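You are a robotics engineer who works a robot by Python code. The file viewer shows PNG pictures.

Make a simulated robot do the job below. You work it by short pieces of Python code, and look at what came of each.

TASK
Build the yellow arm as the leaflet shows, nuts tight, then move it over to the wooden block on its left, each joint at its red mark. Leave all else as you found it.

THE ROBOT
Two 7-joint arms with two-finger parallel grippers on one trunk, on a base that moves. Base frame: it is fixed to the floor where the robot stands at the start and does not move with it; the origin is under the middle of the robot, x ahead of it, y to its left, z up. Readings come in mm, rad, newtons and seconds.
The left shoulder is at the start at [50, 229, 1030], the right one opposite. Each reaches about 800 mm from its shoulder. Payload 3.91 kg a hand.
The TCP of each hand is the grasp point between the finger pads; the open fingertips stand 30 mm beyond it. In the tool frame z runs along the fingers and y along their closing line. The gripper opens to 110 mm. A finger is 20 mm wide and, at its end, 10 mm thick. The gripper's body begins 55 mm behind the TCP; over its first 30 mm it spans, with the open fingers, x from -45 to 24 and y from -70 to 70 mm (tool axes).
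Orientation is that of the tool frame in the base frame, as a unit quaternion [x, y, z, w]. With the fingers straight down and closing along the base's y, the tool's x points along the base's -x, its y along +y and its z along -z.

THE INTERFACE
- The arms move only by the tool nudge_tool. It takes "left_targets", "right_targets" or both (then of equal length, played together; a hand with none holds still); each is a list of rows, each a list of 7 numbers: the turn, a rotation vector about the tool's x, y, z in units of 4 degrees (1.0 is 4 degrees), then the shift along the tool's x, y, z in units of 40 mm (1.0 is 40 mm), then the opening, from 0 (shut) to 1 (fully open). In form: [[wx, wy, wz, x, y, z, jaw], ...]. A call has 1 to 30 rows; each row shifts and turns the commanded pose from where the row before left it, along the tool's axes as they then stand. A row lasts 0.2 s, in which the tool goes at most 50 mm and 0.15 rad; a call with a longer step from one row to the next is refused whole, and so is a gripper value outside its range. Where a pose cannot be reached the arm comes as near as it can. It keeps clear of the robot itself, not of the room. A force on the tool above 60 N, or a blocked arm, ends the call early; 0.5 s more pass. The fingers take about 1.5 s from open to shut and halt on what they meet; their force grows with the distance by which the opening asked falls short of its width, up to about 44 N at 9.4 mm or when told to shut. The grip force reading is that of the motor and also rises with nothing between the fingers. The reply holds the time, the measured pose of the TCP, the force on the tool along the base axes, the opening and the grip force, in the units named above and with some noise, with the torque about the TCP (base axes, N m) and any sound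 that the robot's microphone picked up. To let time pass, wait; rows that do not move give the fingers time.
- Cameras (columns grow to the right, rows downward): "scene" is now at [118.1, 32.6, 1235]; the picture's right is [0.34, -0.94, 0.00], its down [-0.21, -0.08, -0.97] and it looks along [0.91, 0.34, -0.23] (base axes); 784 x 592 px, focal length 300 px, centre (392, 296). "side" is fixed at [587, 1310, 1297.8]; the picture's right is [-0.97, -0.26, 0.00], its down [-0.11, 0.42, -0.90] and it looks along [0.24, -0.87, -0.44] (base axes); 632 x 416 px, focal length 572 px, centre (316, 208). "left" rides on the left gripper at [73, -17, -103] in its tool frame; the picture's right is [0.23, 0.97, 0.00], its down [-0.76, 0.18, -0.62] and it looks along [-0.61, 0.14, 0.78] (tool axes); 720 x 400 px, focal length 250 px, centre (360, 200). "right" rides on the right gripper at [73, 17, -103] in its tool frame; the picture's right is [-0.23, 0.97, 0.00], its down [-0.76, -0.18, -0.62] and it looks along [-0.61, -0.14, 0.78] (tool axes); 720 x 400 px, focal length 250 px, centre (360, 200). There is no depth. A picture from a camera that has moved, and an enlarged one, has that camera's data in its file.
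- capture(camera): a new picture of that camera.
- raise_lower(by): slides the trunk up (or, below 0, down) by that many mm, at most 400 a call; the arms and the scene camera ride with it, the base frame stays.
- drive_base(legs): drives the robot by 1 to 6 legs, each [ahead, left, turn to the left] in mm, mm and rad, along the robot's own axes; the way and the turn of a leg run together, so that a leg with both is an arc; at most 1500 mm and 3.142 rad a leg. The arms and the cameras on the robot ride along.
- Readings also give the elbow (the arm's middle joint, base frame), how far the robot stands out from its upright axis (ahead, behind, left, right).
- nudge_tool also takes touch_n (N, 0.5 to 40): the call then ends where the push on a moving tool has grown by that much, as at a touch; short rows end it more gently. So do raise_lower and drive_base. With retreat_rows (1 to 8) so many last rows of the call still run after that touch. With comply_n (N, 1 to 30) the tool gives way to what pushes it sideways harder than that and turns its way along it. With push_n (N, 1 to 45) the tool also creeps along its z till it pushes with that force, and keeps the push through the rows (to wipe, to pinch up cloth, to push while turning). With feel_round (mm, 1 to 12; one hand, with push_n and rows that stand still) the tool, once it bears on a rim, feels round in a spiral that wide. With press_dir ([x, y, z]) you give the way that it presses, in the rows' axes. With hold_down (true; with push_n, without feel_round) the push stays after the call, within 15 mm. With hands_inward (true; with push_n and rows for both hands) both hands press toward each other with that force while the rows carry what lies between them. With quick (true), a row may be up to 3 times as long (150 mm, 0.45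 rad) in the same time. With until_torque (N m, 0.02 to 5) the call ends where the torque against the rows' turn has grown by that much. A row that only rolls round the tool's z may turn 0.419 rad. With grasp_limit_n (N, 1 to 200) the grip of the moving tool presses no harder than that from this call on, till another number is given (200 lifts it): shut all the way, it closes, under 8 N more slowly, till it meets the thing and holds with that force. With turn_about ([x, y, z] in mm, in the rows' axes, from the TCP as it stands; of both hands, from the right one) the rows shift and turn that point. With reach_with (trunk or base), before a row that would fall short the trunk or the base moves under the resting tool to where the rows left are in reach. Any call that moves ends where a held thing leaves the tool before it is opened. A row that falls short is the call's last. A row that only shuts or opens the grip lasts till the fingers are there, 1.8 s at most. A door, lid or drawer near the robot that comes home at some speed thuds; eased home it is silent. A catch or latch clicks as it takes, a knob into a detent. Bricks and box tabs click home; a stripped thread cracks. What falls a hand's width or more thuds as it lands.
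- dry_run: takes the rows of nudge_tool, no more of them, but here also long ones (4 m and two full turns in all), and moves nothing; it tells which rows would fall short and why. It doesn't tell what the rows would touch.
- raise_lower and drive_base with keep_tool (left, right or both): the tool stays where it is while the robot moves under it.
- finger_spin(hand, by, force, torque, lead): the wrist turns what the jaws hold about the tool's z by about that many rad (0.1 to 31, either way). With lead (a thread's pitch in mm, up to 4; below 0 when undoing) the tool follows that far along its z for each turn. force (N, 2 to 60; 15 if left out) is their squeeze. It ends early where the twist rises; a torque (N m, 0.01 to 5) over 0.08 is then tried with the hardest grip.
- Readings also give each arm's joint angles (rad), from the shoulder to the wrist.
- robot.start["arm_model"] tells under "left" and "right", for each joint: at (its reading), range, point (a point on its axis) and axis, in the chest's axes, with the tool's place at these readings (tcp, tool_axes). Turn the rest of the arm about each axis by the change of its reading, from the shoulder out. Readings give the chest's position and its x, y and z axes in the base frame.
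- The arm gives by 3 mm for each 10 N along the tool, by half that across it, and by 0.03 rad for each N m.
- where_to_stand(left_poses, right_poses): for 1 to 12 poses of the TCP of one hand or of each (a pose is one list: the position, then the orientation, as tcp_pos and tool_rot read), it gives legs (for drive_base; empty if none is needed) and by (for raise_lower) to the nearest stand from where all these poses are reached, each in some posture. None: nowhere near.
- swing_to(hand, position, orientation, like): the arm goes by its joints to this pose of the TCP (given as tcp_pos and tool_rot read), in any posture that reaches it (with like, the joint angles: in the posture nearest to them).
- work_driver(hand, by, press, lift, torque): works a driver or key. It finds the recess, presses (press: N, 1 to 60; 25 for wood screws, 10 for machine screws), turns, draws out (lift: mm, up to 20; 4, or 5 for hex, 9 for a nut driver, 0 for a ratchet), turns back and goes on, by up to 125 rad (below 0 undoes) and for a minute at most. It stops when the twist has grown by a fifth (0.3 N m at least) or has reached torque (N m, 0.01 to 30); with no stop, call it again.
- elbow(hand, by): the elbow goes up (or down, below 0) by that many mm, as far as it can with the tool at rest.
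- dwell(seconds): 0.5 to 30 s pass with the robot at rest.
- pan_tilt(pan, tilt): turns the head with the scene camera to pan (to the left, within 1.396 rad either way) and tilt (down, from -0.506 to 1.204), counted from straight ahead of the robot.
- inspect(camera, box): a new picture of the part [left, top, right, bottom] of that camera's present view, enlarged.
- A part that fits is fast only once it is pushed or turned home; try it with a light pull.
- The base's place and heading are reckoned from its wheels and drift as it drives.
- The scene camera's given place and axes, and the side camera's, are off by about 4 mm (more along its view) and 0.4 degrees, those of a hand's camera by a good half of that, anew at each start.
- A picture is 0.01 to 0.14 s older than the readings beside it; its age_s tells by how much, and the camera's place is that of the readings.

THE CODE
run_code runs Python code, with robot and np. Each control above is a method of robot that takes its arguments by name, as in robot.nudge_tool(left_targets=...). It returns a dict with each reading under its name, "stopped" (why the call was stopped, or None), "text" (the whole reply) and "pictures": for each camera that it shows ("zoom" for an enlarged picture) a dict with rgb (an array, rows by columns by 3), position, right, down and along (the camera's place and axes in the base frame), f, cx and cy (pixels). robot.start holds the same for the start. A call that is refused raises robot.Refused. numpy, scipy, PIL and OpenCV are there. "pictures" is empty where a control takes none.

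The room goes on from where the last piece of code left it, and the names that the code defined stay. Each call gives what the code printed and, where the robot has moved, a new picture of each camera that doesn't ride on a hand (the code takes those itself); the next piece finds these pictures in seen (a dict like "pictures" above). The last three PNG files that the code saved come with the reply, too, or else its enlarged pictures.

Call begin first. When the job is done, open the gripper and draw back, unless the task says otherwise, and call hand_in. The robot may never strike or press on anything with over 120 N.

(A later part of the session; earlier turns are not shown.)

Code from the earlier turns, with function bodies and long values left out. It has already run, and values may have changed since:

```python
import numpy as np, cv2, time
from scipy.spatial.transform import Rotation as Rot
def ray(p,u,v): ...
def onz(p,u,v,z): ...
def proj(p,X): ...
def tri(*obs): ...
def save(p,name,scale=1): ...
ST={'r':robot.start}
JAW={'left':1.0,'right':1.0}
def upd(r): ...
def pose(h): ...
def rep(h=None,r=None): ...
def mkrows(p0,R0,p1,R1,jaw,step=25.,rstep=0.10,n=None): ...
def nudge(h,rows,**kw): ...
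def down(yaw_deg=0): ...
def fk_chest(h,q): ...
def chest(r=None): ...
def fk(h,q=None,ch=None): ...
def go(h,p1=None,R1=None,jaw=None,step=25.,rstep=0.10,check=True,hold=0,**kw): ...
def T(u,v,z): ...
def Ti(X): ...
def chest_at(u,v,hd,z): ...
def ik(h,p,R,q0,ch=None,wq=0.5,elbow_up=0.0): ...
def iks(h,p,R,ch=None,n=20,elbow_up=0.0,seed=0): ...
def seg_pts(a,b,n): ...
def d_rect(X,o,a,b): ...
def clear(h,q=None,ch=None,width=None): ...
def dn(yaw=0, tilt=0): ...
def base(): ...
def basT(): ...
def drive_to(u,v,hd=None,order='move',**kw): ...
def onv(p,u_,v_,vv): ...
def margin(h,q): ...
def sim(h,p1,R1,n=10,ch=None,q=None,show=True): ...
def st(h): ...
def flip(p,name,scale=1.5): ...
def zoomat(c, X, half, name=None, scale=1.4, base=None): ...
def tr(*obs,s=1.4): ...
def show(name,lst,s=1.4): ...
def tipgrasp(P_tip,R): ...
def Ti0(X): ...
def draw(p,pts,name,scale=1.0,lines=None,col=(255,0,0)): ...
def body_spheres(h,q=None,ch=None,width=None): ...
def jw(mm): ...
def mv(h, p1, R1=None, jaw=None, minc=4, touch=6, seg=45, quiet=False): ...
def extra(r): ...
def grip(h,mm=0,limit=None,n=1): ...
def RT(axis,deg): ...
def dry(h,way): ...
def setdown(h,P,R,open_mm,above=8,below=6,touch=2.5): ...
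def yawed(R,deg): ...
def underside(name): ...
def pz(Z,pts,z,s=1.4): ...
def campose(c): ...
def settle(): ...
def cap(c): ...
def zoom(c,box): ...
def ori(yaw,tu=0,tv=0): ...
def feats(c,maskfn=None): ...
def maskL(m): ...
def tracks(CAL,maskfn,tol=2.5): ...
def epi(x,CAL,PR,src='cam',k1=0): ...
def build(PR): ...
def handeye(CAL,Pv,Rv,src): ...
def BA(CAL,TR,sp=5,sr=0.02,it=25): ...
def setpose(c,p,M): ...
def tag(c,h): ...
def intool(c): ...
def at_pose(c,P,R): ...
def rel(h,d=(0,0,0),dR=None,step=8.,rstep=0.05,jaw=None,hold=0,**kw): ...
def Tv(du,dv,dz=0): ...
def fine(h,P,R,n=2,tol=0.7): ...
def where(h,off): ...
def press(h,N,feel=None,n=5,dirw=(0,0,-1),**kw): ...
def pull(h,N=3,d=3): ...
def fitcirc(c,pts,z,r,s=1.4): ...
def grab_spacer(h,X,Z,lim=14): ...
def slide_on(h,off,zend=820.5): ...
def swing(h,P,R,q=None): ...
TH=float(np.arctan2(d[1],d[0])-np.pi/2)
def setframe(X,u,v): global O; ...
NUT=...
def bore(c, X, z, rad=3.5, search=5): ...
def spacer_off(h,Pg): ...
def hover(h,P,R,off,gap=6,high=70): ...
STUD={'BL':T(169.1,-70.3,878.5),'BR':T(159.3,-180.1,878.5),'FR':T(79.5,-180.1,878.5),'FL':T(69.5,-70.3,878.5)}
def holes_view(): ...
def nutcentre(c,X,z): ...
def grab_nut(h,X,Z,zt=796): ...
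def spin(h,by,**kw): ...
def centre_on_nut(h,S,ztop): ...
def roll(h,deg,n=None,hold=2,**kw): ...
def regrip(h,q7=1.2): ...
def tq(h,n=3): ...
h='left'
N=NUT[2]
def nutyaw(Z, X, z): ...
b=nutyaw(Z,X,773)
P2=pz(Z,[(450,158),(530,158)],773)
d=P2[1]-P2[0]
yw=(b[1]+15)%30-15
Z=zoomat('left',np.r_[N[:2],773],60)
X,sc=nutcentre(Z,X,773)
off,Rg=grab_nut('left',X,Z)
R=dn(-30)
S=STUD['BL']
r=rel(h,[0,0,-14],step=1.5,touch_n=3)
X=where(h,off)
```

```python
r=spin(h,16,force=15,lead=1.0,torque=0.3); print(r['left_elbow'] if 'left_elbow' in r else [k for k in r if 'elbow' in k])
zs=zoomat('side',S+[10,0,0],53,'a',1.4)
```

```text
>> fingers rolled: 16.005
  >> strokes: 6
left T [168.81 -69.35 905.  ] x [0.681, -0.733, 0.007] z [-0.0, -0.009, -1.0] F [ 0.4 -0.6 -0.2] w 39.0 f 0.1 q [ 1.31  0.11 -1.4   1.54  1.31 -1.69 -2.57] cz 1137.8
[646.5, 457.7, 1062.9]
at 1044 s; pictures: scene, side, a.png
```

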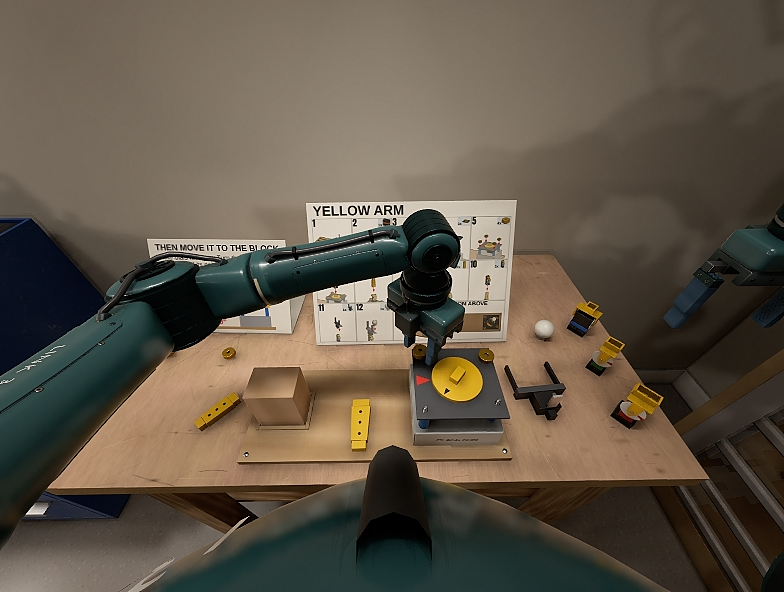

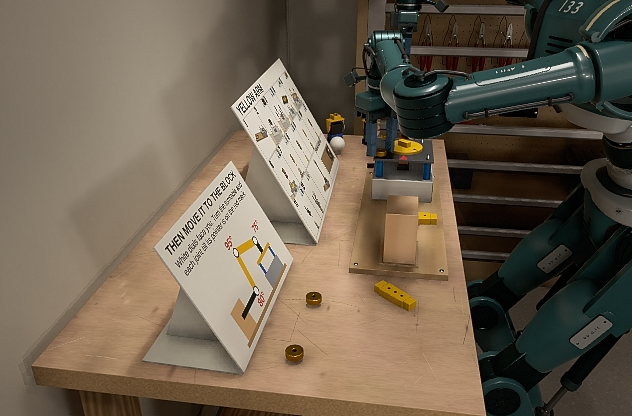

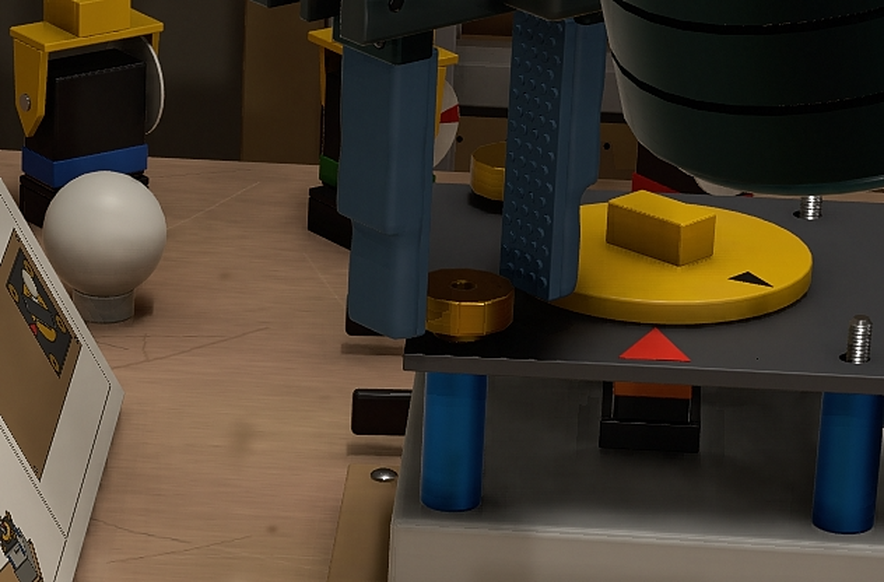

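```python
def elb(h,by):
    r=upd(robot.elbow(hand=h,by=by)); extra(r); print('elbow',Ti(r[h+'_elbow'])); return r
elb(h,150)
r=spin(h,14,force=15,lead=0.7,torque=0.3); print(r['left_elbow'])
elb(h,150)
zs=zoomat('side',S+[10,0,0],53,'a',1.4)
```

```text
elbow [  99.34  196.6  1212.  ]
  >> fingers rolled: 10.367
  >> strokes: 7
  >> stopped: the twist at the wrist rose to the torque asked for
left T [169.3  -70.32 905.1 ] x [0.29, 0.957, -0.021] z [-0.006, -0.02, -1.0] F [ 0.8  0.2 -0.7] w 40.0 f 0.1 q [ 1.32  0.12 -1.4   1.54  1.32 -1.68 -0.47] cz 1135.4
[643.7, 456.6, 1058.6]
elbow [  99.18  202.05 1216.2 ]
at 1112 s; pictures: scene, side, a.png
```

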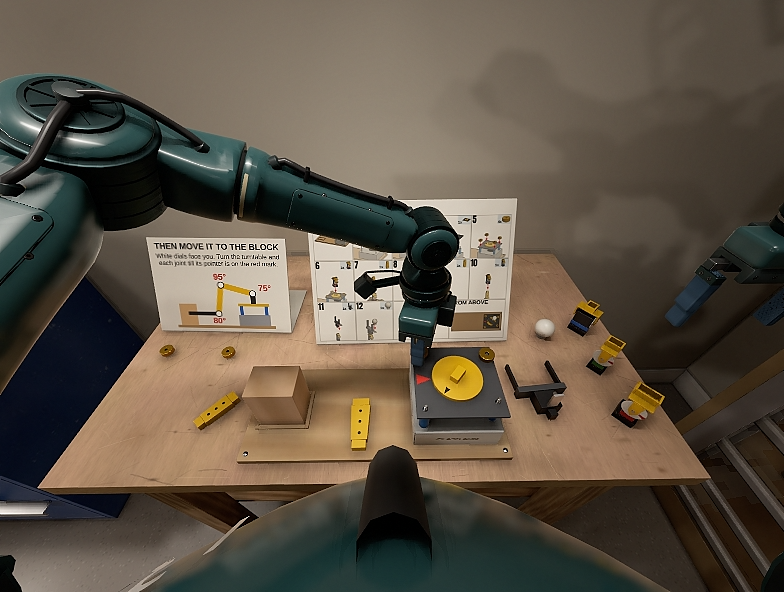

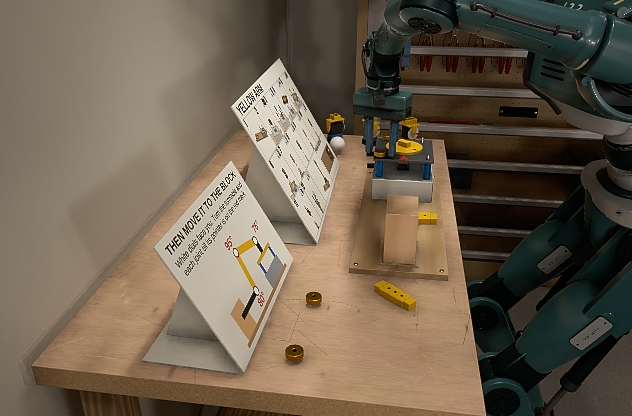

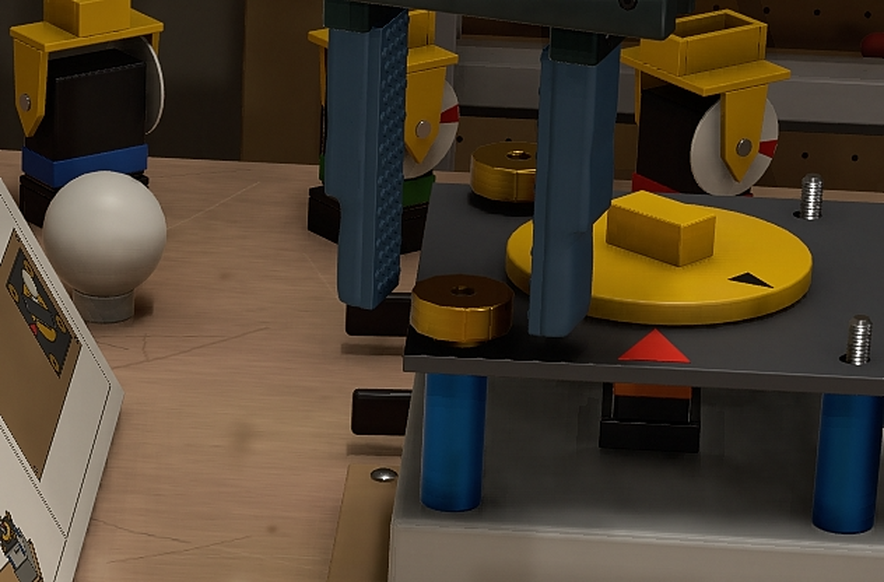

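```python
def yaw_of(R):
    M=Rot.from_euler('z',-TH).as_matrix()@R.as_matrix(); return np.degrees(np.arctan2(-M[1,0],-M[0,0]))
def tighten(h,S,want=0.45,y0=-30,z=902):
    nudge(h,[[0,0,0,0,0,0,jw(32)]]*2)
    p,R=pose(h); 
    if abs((yaw_of(R)-y0+180)%360-180)>20: go(h,np.r_[S[:2],max(p[2],906)],dn(y0),rstep=0.14)
    d,Z=centre_on_nut(h,S,880.2); X=np.r_[Z['tcp'][:2]+d[:2],880.2]; b=nutyaw(Z,X,880.2); print('flats',b)
    y=y0+((b[1]-y0+15)%30-15)
    go(h,np.r_[X[:2],906],dn(y))
    d,Z=centre_on_nut(h,S,880.2); rel(h,np.r_[d[:2],z-Z['tcp'][2]],step=2,hold=1,touch_n=4)
    grip(h,0,200); t=tq(h,2); print('t0',t)
    for k in range(10):
        roll(h,2.0); t=tq(h,2); w=ST['r'][h+'_grip_width']; print(k,round(t,3),w)
        if t>=want or w>24.4: break
    nudge(h,[[0,0,0,0,0,0,jw(31)]]*2)
    d,Z=centre_on_nut(h,S,880.2); X=np.r_[Z['tcp'][:2]+d[:2],880.2]; print('flats after',nutyaw(Z,X,880.2))
    return t
print(yaw_of(pose(h)[1]))
tighten(h,S,y0=-60)
```

```text
-106.8569630154941
nut rel [168.52 -70.13 880.2 ] [-0.91 -0.06] 0.6798287
flats (np.float32(6.8085284), np.float64(20.0), np.float64(12.399999999999999))
nut rel [169.11 -70.2  880.2 ] [ 0.12 -0.91] 0.6503014
grip 24.0 44.0 F [1.9, 1.4, -0.6] None
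t0 0.07500000000000001
0 0.11 24.0
1 0.085 24.0
2 0.115 24.0
3 0.125 23.9
4 0.145 23.9
5 0.12 23.9
6 0.11 23.9
7 0.105 23.9
8 0.125 23.9
9 0.1 23.7
nut rel [168.34 -69.91 880.2 ] [0.37 1.51] 0.3744511
flats after (np.float32(6.0669894), np.float64(0.0), np.float64(12.599999999999998))
at 1136 s; pictures: scene, side, a.png
```

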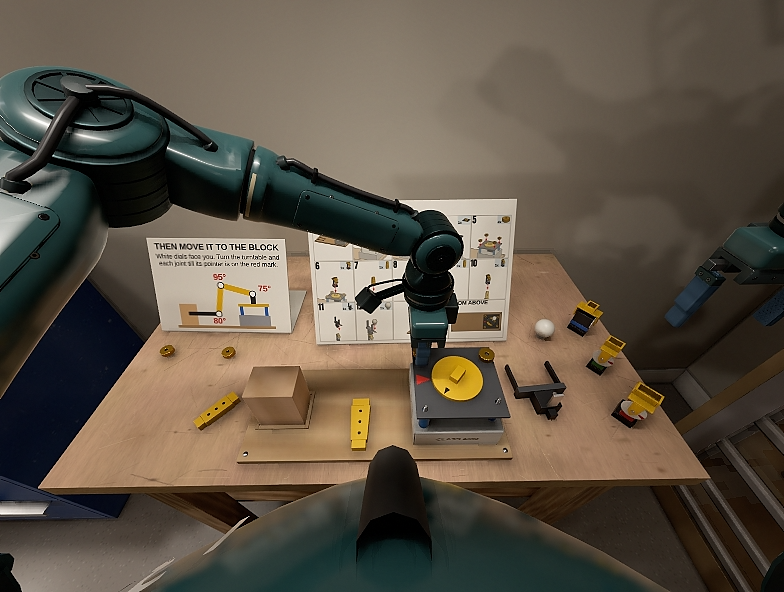

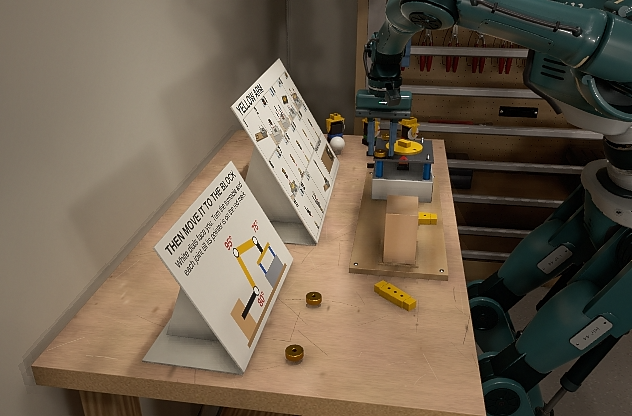

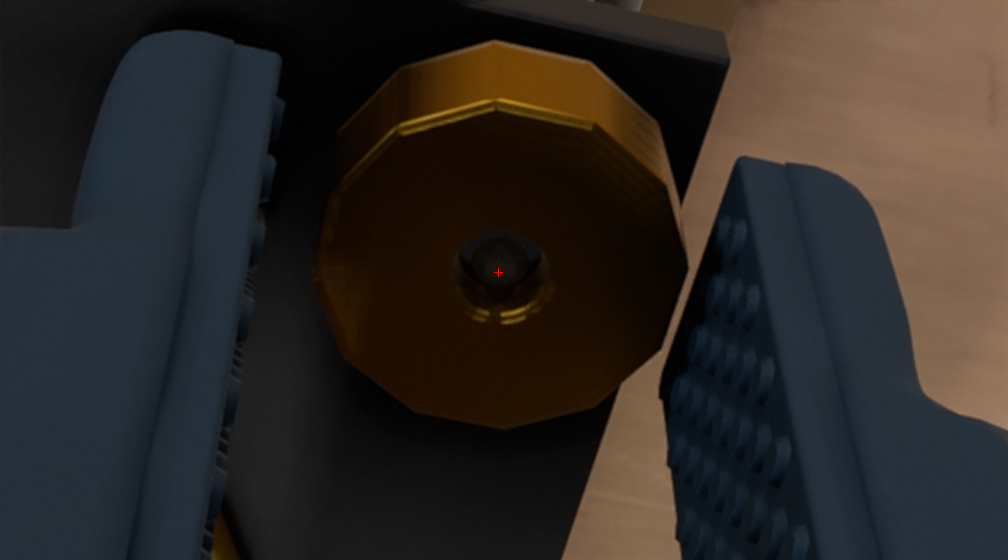

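```python
def align_grip(h,S,y0,z=902):
    nudge(h,[[0,0,0,0,0,0,jw(32)]]*2)
    p,R=pose(h); dy=(y0-yaw_of(R))
    # roll by q7 so as not to wrap
    q7=ST['r'][h+'_joint angles'][6]
    rel(h,[0,0,max(906-p[2],0)])
    return
def regrip2(h,S,q7=1.6,z=902):
    nudge(h,[[0,0,0,0,0,0,jw(32)]]*2)
    p,R=pose(h); rel(h,[0,0,max(906-p[2],0)])
    dq=np.degrees(q7-ST['r'][h+'_joint angles'][6]); n=max(1,int(np.ceil(abs(dq)/20)))
    nudge(h,[[0,0,-dq/n/4,0,0,0,JAW[h]]]*n+[[0,0,0,0,0,0,JAW[h]]])
    y0=yaw_of(pose(h)[1]); go(h,np.r_[S[:2],906],dn(y0),check=False)
    d,Z=centre_on_nut(h,S,880.2); X=np.r_[Z['tcp'][:2]+d[:2],880.2]; b=nutyaw(Z,X,880.2); print('flats',b)
    y=y0+((b[1]-y0+15)%30-15)
    rel(h,np.r_[d[:2],z-Z['tcp'][2]],dR=dn(y)*Z['R'].inv(),step=2,hold=1,touch_n=4)
    grip(h,0,200)
def turn_down(h,want=0.42,step=15,qmin=-1.6):
    w0=ST['r'][h+'_grip_width']; out=[]
    while ST['r'][h+'_joint angles'][6]>qmin:
        r=roll(h,step,until_torque=0.3); t=tq(h,2); w=ST['r'][h+'_grip_width']; out.append((round(t,2),w))
        if t>=want or w>w0+0.8: print(out); return True
    print(out); return False
regrip2(h,S); print(turn_down(h)); st(h)
```

```text
nut rel [169.02 -71.8  880.2 ] [-0.32 -1.41] 0.8627429
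flats (np.float32(8.882971), np.float64(1.0), np.float64(12.399999999999999))
grip 23.7 44.2 F [0.4, 1.6, -1.0] None
  >> stopped in row 3 (left hand): the torque grew by the amount asked; the commanded pose is now the measured one
  >> stopped in row 5 (left hand): the torque grew by the amount asked; the commanded pose is now the measured one
  >> stopped in row 2 (left hand): the torque grew by the amount asked; the commanded pose is now the measured one
  >> stopped in row 2 (left hand): the torque grew by the amount asked; the commanded pose is now the measured one
  >> stopped in row 2 (left hand): the torque grew by the amount asked; the commanded pose is now the measured one
  >> stopped in row 2 (left hand): the torque grew by the amount asked; the commanded pose is now the measured one
  >> stopped in row 2 (left hand): the torque grew by the amount asked; the commanded pose is now the measured one
  >> stopped in row 2 (left hand): the torque grew by the amount asked; the commanded pose is now the measured one
  >> stopped in row 2 (left hand): the torque grew by the amount asked; the commanded pose is now the measured one
  >> stopped in row 2 (left hand): the torque grew by the amount asked; the commanded pose is now the measured one
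  >> stopped in row 2 (left hand): the torque grew by the amount asked; the commanded pose is now the measured one
  >> stopped in row 2 (left hand): the torque grew by the amount asked; the commanded pose is now the measured one
  >> stopped in row 2 (left hand): the torque grew by the amount asked; the commanded pose is now the measured one
  >> stopped in row 2 (left hand): the torque grew by the amount asked; the commanded pose is now the measured one
  >> stopped in row 2 (left hand): the torque grew by the amount asked; the commanded pose is now the measured one
  >> stopped in row 2 (left hand): the torque grew by the amount asked; the commanded pose is now the measured one
  >> stopped in row 2 (left hand): the torque grew by the amount asked; the commanded pose is now the measured one
  >> stopped in row 2 (left hand): the torque grew by the amount asked; the commanded pose is now the measured one
  >> stopped in row 2 (left hand): the torque grew by the amount asked; the commanded pose is now the measured one
  >> stopped in row 2 (left hand): the torque grew by the amount asked; the commanded pose is now the measured one
  >> stopped in row 2 (left hand): the torque grew by the amount asked; the commanded pose is now the measured one
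  >> stopped in row 2 (left hand): the torque grew by the amount asked; the commanded pose is now the measured one
  >> stopped in row 2 (left hand): the torque grew by the amount asked; the commanded pose is now the measured one
  >> stopped in row 2 (left hand): the torque grew by the amount asked; the commanded pose is now the measured one
  >> stopped in row 2 (left hand): the torque grew by the amount asked; the commanded pose is now the measured one
  >> stopped in row 2 (left hand): the torque grew by the amount asked; the commanded pose is now the measured one
  >> stopped in row 2 (left hand): the torque grew by the amount asked; the commanded pose is now the measured one
  >> stopped in row 2 (left hand): the torque grew by the amount asked; the commanded pose is now the measured one
  >> stopped in row 2 (left hand): the torque grew by the amount asked; the commanded pose is now the measured one
  >> stopped in row 2 (left hand): the torque grew by the amount asked; the commanded pose is now the measured one
  >> stopped in row 2 (left hand): the torque grew by the amount asked; the commanded pose is now the measured one
  >> stopped in row 2 (left hand): the torque grew by the amount asked; the commanded pose is now the measured one
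  >> stopped in row 2 (left hand): the torque grew by the amount asked; the commanded pose is now the measured one
  >> stopped in row 2 (left hand): the torque grew by the amount asked; the commanded pose is now the measured one
  >> stopped in row 2 (left hand): the torque grew by the amount asked; the commanded pose is now the measured one
  >> stopped in row 2 (left hand): the torque grew by the amount asked; the commanded pose is now the measured one
  >> stopped in row 2 (left hand): the torque grew by the amount asked; the commanded pose is now the measured one
  >> stopped in row 2 (left hand): the torque grew by the amount asked; the commanded pose is now the measured one
  >> stopped in row 2 (left hand): the torque grew by the amount asked; the commanded pose is now the measured one
  >> stopped in row 2 (left hand): the torque grew by the amount asked; the commanded pose is now the measured one
  >> stopped in row 2 (left hand): the torque grew by the amount asked; the commanded pose is now the measured one
  >> stopped in row 2 (left hand): the torque grew by the amount asked; the commanded pose is now the measured one
  >> stopped in row 2 (left hand): the torque grew by the amount asked; the commanded pose is now the measured one
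  >> stopped in row 2 (left hand): the torque grew by the amount asked; the commanded pose is now the measured one
  >> stopped in row 2 (left hand): the torque grew by the amount asked; the commanded pose is now the measured one
  >> stopped in row 2 (left hand): the torque grew by the amount asked; the commanded pose is now the measured one
  >> stopped in row 2 (left hand): the torque grew by the amount asked; the commanded pose is now the measured one
  >> stopped in row 2 (left hand): the torque grew by the amount asked; the commanded pose is now the measured one
  >> stopped in row 2 (left hand): the torque grew by the amount asked; the commanded pose is now the measured one
  >> stopped in row 2 (left hand): the torque grew by the amount asked; the commanded pose is now the measured one
  >> stopped in row 2 (left hand): the torque grew by the amount asked; the commanded pose is now the measured one
  >> stopped in row 2 (left hand): the torque grew by the amount asked; the commanded pose is now the measured one
[(0.11, 23.1), (0.01, 23.3), (-0.06, 23.0), (-0.04, 23.0), (-0.08, 23.0), (-0.05, 23.0), (-0.09, 23.0), (-0.09, 23.0), (-0.1, 23.0), (-0.09, 23.0), (-0.08, 23.0), (-0.07, 23.0), (-0.08, 23.0), (-0.07, 23.0), (-0.08, 23.0), (-0.07, 23.0), (-0.05, 23.0), (-0.09, 23.0), (-0.07, 23.0), (-0.05, 23.0), (-0.08, 23.0), (-0.08, 23.0), (-0.04, 23.1), (-0.01, 23.1), (0.02, 23.1), (0.1, 23.2), (0.1, 23.2), (0.14, 23.2), (0.17, 23.1), (0.17, 23.1), (0.14, 23.1), (0.16, 23.2), (0.15, 23.2), (0.15, 23.4), (0.16, 23.4), (0.08, 23.2), (0.04, 23.4), (0.04, 23.6), (0.04, 23.6), (0.03, 23.7), (0.01, 23.7), (0.0, 23.7), (0.04, 23.8), (0.01, 23.8), (-0.03, 23.8), (-0.03, 24.2), (-0.05, 24.3), (-0.06, 24.3), (-0.05, 24.4), (-0.06, 24.4), (-0.06, 24.5), (-0.03, 24.6)]
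True
left T [172.87 -73.36 902.8 ] x [-0.546, 0.837, 0.0] z [0.0, 0.0, -1.0] F [-0.1 -0.7 -0.1] w 24.6 f 44.0 q [ 1.66  0.08 -1.82  1.51  1.68 -1.33  0.42] cz 1136.2
at 1237 s; pictures: scene, side, a.png
```

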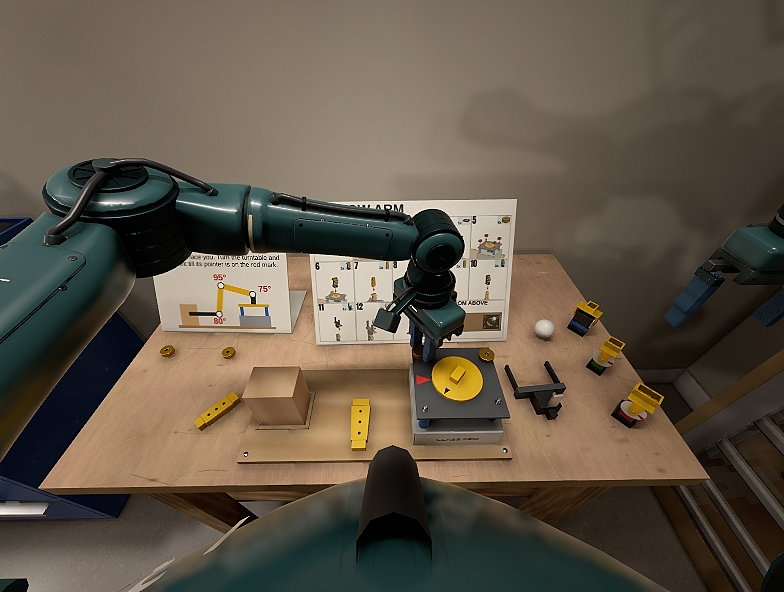

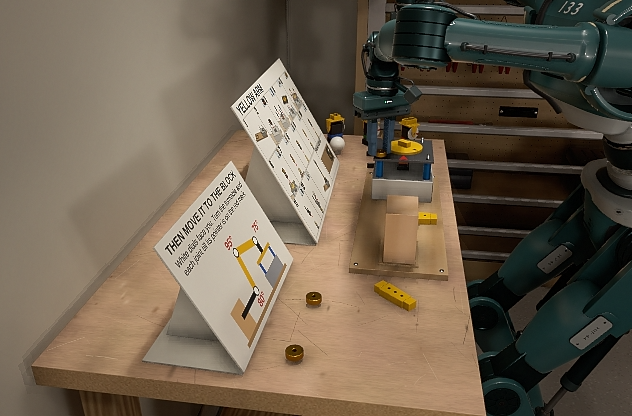

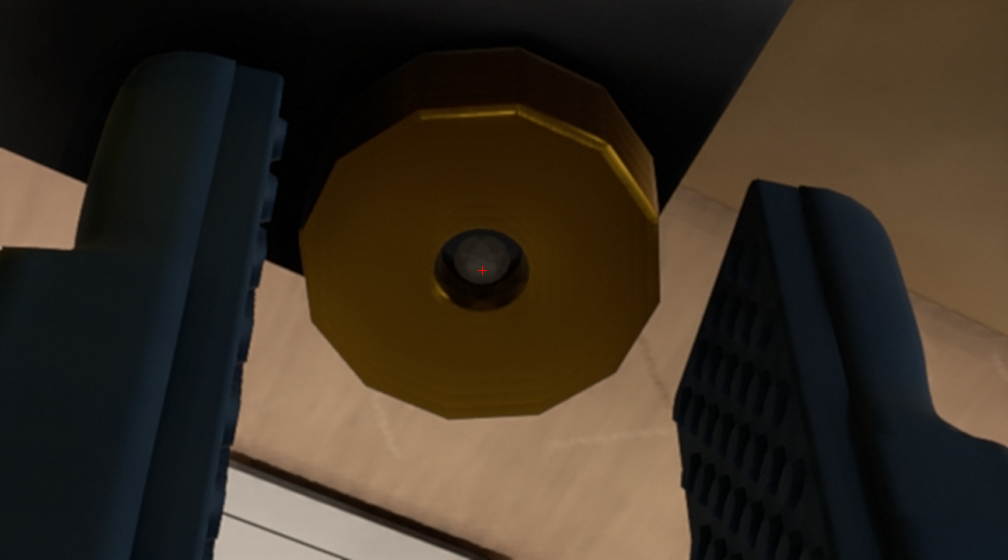

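```python
nudge(h,[[0,0,0,0,0,0,jw(36)]]*2); rel(h,[0,0,5]); go(h,np.r_[S[:2],907],dn(-40))
tighten(h,S,y0=-40)
```

```text
nut rel [168.8  -70.26 880.2 ] [-0.24 -0.42] 0.86192787
flats (np.float32(7.1927257), np.float64(11.0), np.float64(12.399999999999999))
nut rel [167.59 -69.42 880.2 ] [0.11 0.32] 0.78669655
grip 23.8 43.5 F [-0.4, 0.7, -1.5] None
t0 0.06
0 0.54 23.8
nut rel [167.96 -69.76 880.2 ] [-0.1   0.08] 0.75440323
flats after (np.float32(6.7867556), np.float64(11.0), np.float64(12.399999999999999))
at 1246 s; pictures: scene, side, a.png
```

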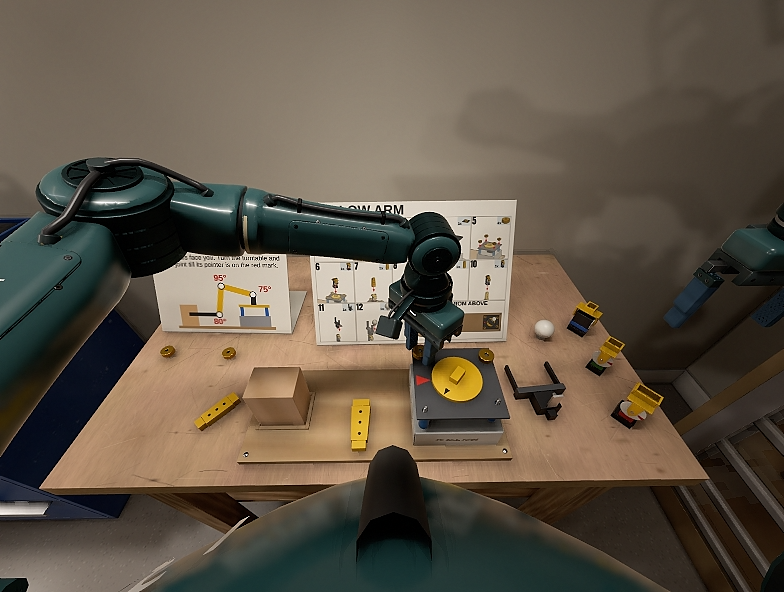

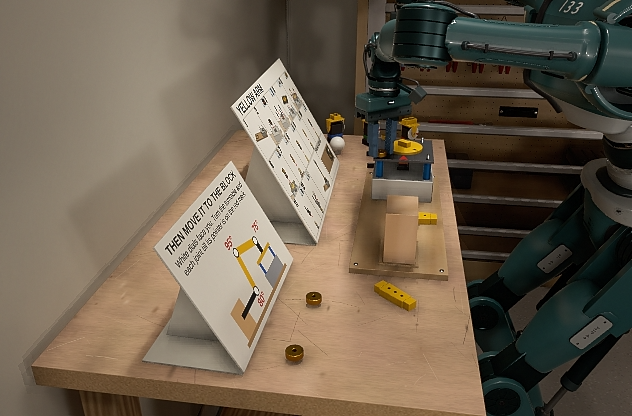

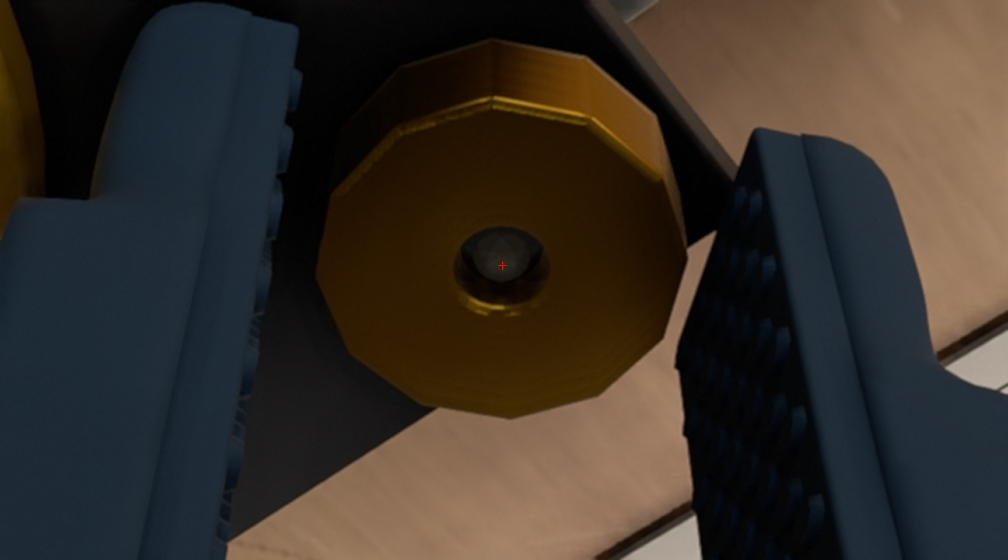

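```python
def fetch_nut(N):
    Y=Ti(N)
    go(h,T(170,100,975),dn(-20),jaw=jw(50)); go(h,T(225,Y[1],940),dn(0)); print(clear(h))
    assert mv(h,T(Y[0],Y[1],835),dn(0))
    Z=zoomat('left',np.r_[N[:2],773],60); X,sc=nutcentre(Z,N,773); print(Ti(X),sc)
    b=nutyaw(Z,X,773); print(b); yw=(b[1]+15)%30-15
    go(h,np.r_[X[:2],830],dn(yw))
    Z=zoomat('left',np.r_[N[:2],773],60); X,sc=nutcentre(Z,X,773); print(Ti(X),sc); draw(Z,[X],'b',1.4)
    assert sc>0.6
    off,Rg=grab_nut('left',X,Z); print(off); st(h); return off
rel(h,[0,0,30],step=6,touch_n=4); go(h,T(169,-70,970),dn(-30))
off=fetch_nut(NUT[1])
```

```text
{'sign1': (175, 'finger'), 'sign2': (142, 'finger'), 'wall': (340, 'box')}
[233.56 324.78 902.5 ] {'sign1': (157, 'body'), 'sign2': (118, 'finger'), 'wall': (332, 'box')}
[241.58 325.34 869.7 ] {'sign1': (140, 'body'), 'sign2': (95, 'finger'), 'wall': (324, 'box')}
[249.19 325.86 835.4 ] {'sign1': (125, 'body'), 'sign2': (71, 'finger'), 'wall': (316, 'box')}
[249.99 326.34 773.  ] 0.34909195
(np.float32(4.984927), np.float64(17.0), np.float64(12.599999999999998))
[250.55 325.97 773.  ] 0.3354131
Traceback (most recent call last):
  File "code126", line 12, in <module>
    off=fetch_nut(NUT[1])
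  File "code126", line 9, in fetch_nut
    assert sc>0.6
           ^^^^^^
AssertionError
at 1260 s; pictures: scene, side, b.png
```

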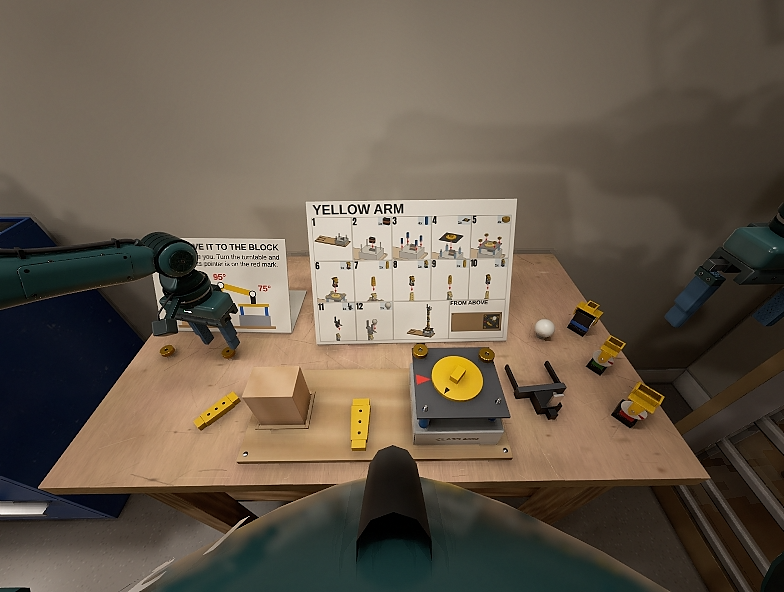

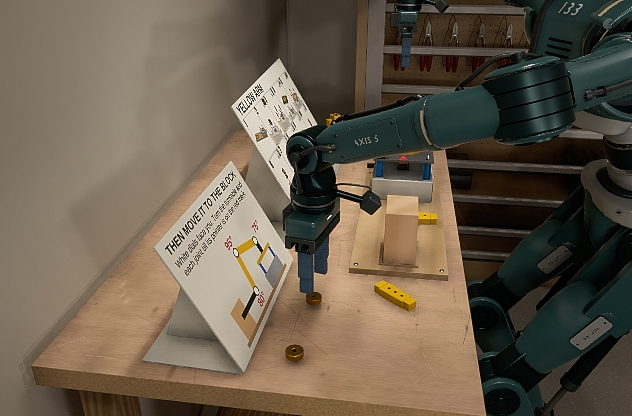

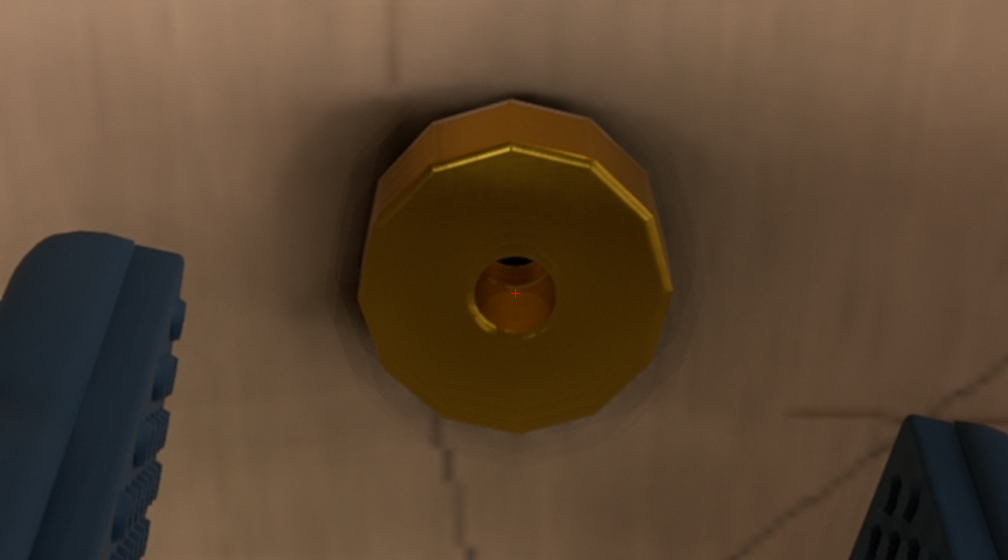

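```python
Z=zoomat('left',np.r_[NUT[1][:2],773],60); X,sc=nutcentre(Z,T(250.5,326,773),773); print(Ti(X),sc)
off,Rg=grab_nut('left',X,Z); print(off); st(h)
assert 23<ST['r']['left_grip_width']<27
go(h,T(150,100,975),dn(-30))
R=dn(-30); S=STUD['FR']
hover(h,S+Tv(0.5,0),R,off,gap=3,high=55); where(h,off)
zs=zoomat('side',S+[10,0,0],53,'b',1.4); zc=zoomat('scene',S,65,'c',1.2)
```

```text
[250.6  325.99 773.  ] 0.33494094
grip 23.6 16.4 F [-0.4, 0.1, 0.6] None
[249.53 325.14 795.53]
top [-0.9  -0.4  22.53] 0.10683389
[-1.4   0.   35.53]
left T [248.89 325.89 967.  ] x [-0.973, 0.229, 0.004] z [-0.003, 0.005, -1.0] F [-0.1  0.2  0.1] w 23.6 f 16.5 q [ 1.83  0.99 -1.89  1.53  1.72 -1.49  0.29] cz 1135.6
left T [  78.71 -178.56  917.6 ] x [-0.867, 0.498, -0.002] z [0.002, -0.001, -1.0] F [-0.9 -0.9 -0.1] w 23.6 f 17.0 q [ 1.72 -0.25 -1.8   1.47  1.75 -1.32  1.15] cz 1136.8
at [  80.12 -179.91  881.91] F [-0.9 -0.9 -0.1] T [-0.01 -0.04 -0.01] w 23.6
at 1275 s; pictures: scene, side, a.png, b.png, c.png
```

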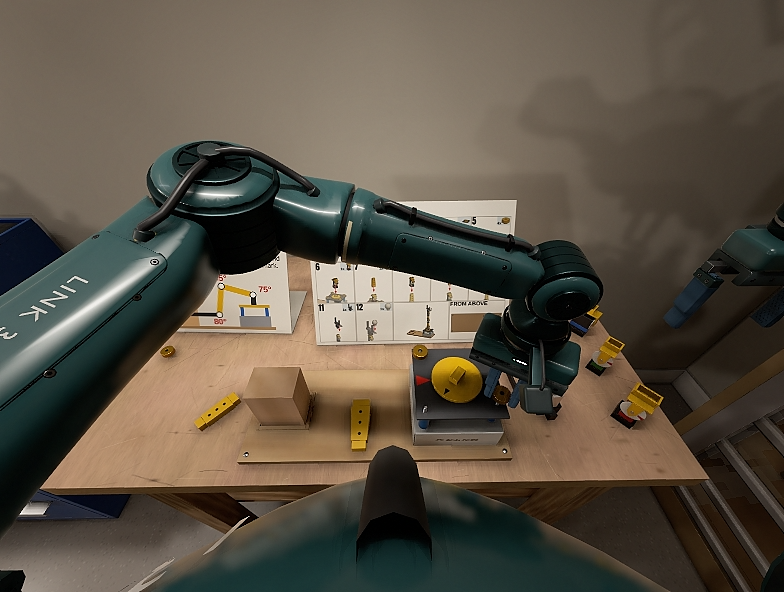

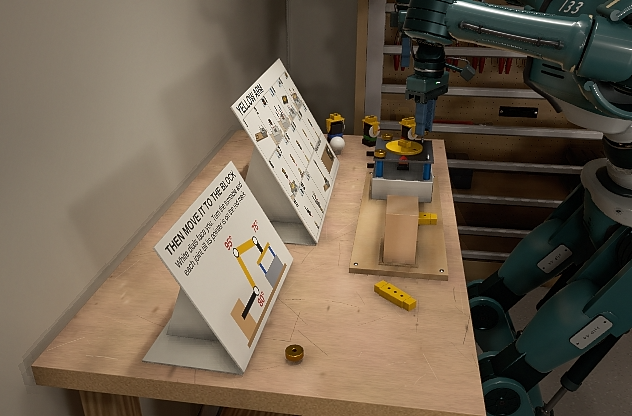

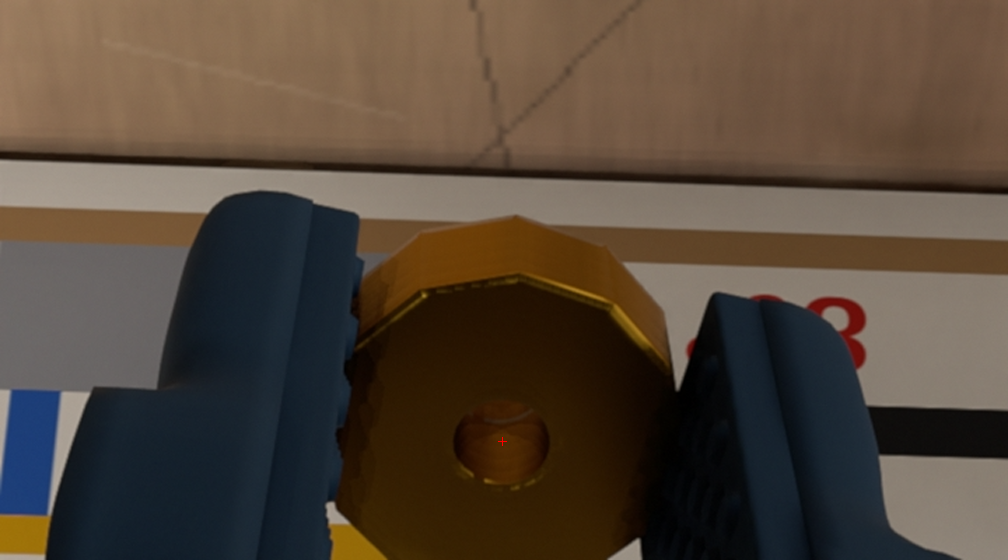

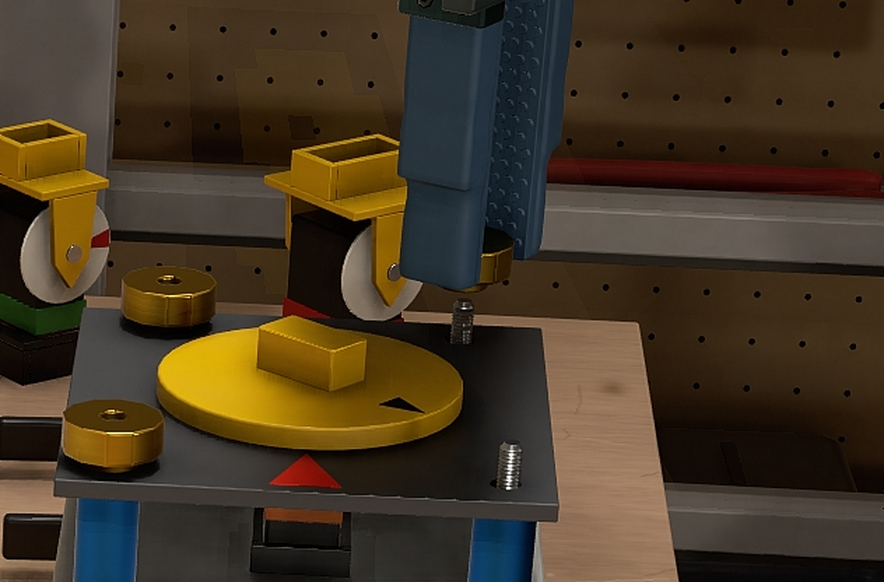

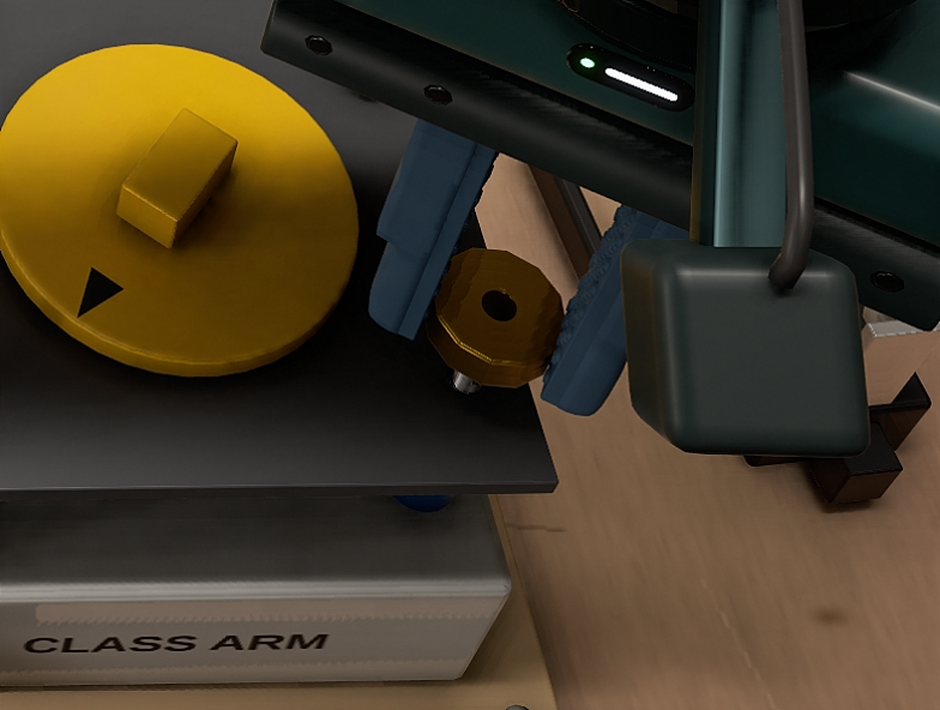

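```python
rel(h,Tv(1.0,0,0),hold=1); where(h,off)
r=rel(h,[0,0,-14],step=1.5,touch_n=3); X=where(h,off); st(h)
zs=zoomat('side',S+[10,0,0],53,'a',1.4)
```

```text
at [  83.17 -180.59  882.85] F [ 0.  -0.4 -1.6] T [ 0.01 -0.01  0.01] w 23.6
  >> stopped in row 6 (left hand): the force on the tool changed by as much as was asked; the commanded pose now lies on the row's line, as far along as the tool got
at [  81.6  -180.4   878.61] F [ 0.2  0.1 -0.2] T [-0.01 -0.01 -0.04] w 23.6
left T [  80.02 -179.42  914.5 ] x [-0.866, 0.501, -0.002] z [0.001, -0.003, -1.0] F [ 0.2  0.1 -0.2] w 23.6 f 17.3 q [ 1.71 -0.25 -1.81  1.46  1.74 -1.32  1.15] cz 1136.7
at 1277 s; pictures: scene, side, a.png
```

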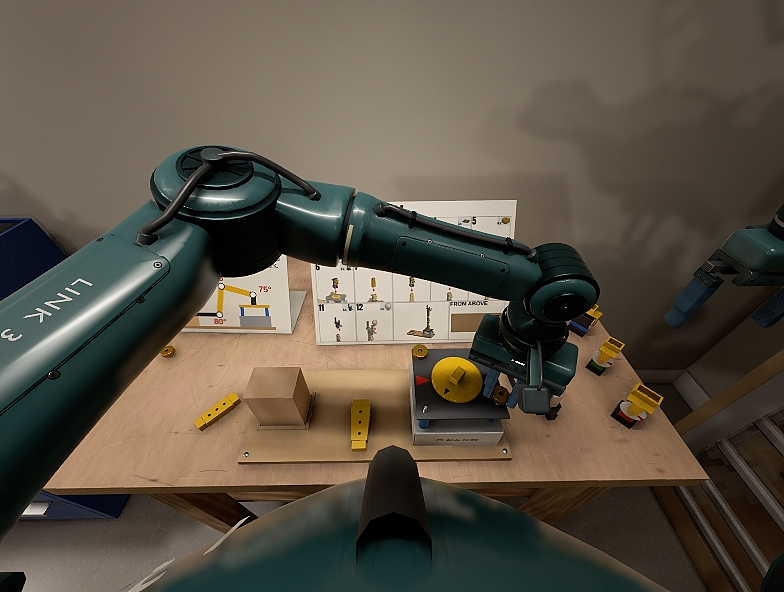

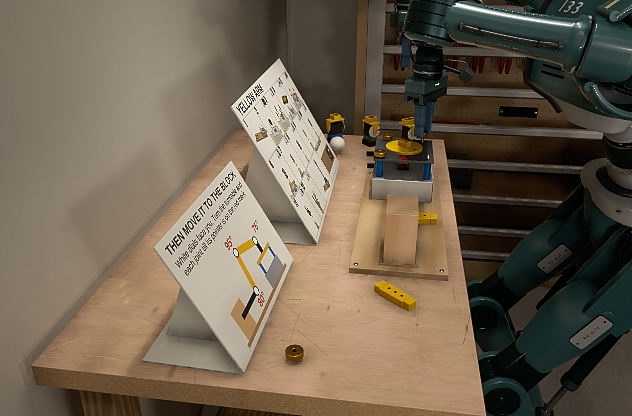

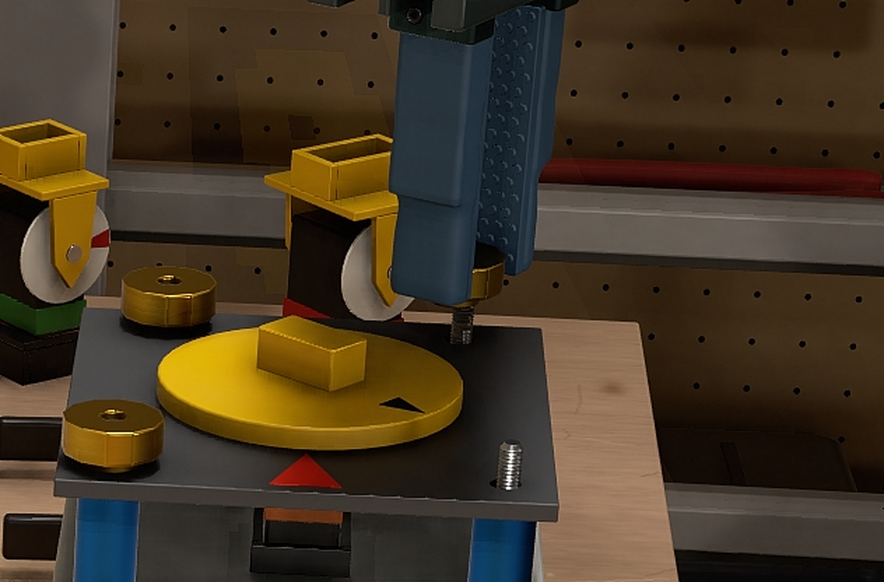

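```python
rel(h,Tv(-1.3,0,0.5),hold=1); where(h,off)
r=rel(h,[0,0,-10],step=1.5,touch_n=3); X=where(h,off)
if X[2]>874:
    r=press(h,6,feel=2); X=where(h,off)
zs=zoomat('side',S+[10,0,0],53,'a',1.4); st(h)
```

```text
at [  80.73 -180.42  878.25] F [0.5 0.3 0.2] T [ 0.02 -0.02 -0.03] w 23.6
  >> stopped in row 3 (left hand): the force on the tool changed by as much as was asked; the commanded pose now lies on the row's line, as far along as the tool got
at [  80.88 -181.27  876.6 ] F [-1.1 -0.1 -0.3] T [-0.01  0.03 -0.04] w 23.6
  >> the left tool went since the first touch: [-0.4, 0.3, -0.2]
  >> stopped in row 5 (left hand): it sank and bears again, or is held from two sides; the commanded pose is now the measured one
at [  79.98 -181.01  871.01] F [-0.2 -0.3 -0.5] T [-0.03 -0.03 -0.03] w 23.5
left T [  77.84 -179.97  907.2 ] x [-0.869, 0.495, -0.016] z [0.01, -0.014, -1.0] F [-0.2 -0.3 -0.5] w 23.5 f 17.0 q [ 1.7  -0.24 -1.81  1.48  1.71 -1.3   1.17] cz 1136.7
at 1285 s; pictures: scene, side, a.png
```

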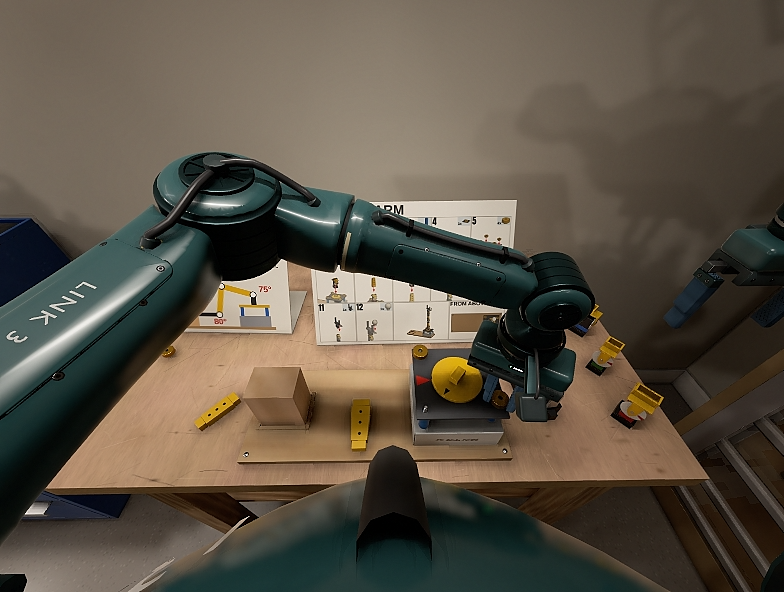

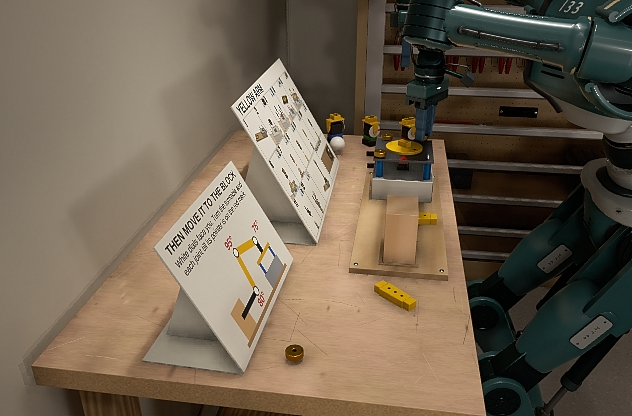

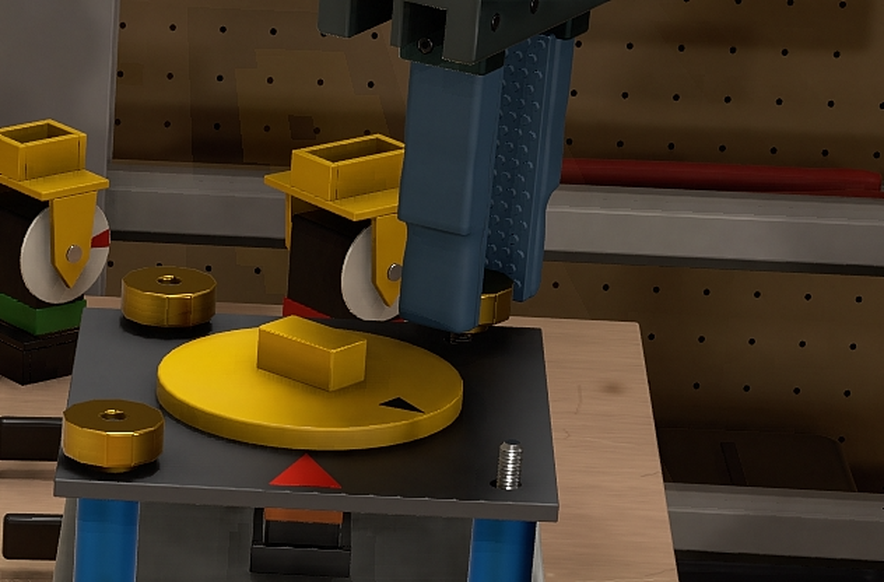

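```python
nudge(h,[[0,0,0,0,0,0,jw(32)]]*2)
go(h,np.r_[S[:2],908.5],dn(-30))
d,Z=centre_on_nut(h,S,884); rel(h,np.r_[d[:2],908.3-Z['tcp'][2]],hold=1); st(h)
r=spin(h,16,force=15,lead=0.5,torque=0.3); elb(h,150)
zs=zoomat('side',S+[10,0,0],53,'b',1.4)
```

```text
nut rel [  78.04 -180.53  884.  ] [-1.43 -0.06] 1.7576168
left T [  79.5  -181.28  909.4 ] x [-0.865, 0.502, 0.003] z [-0.001, 0.004, -1.0] F [ 1.  -0.1 -0.9] w 32.0 f 0.1 q [ 1.7  -0.25 -1.81  1.46  1.73 -1.32  1.15] cz 1136.8
  >> fingers rolled: 16.005
  >> strokes: 6
left T [  79.58 -181.49  907.4 ] x [0.678, -0.735, 0.009] z [0.013, -0.0, -1.0] F [-0.8 -0.2  0.2] w 37.4 f 0.0 q [ 1.32 -0.23 -1.47  1.46  1.29 -1.7  -2.31] cz 1137.6
elbow [  73.43   92.01 1218.8 ]
at 1338 s; pictures: scene, side, a.png, b.png
```

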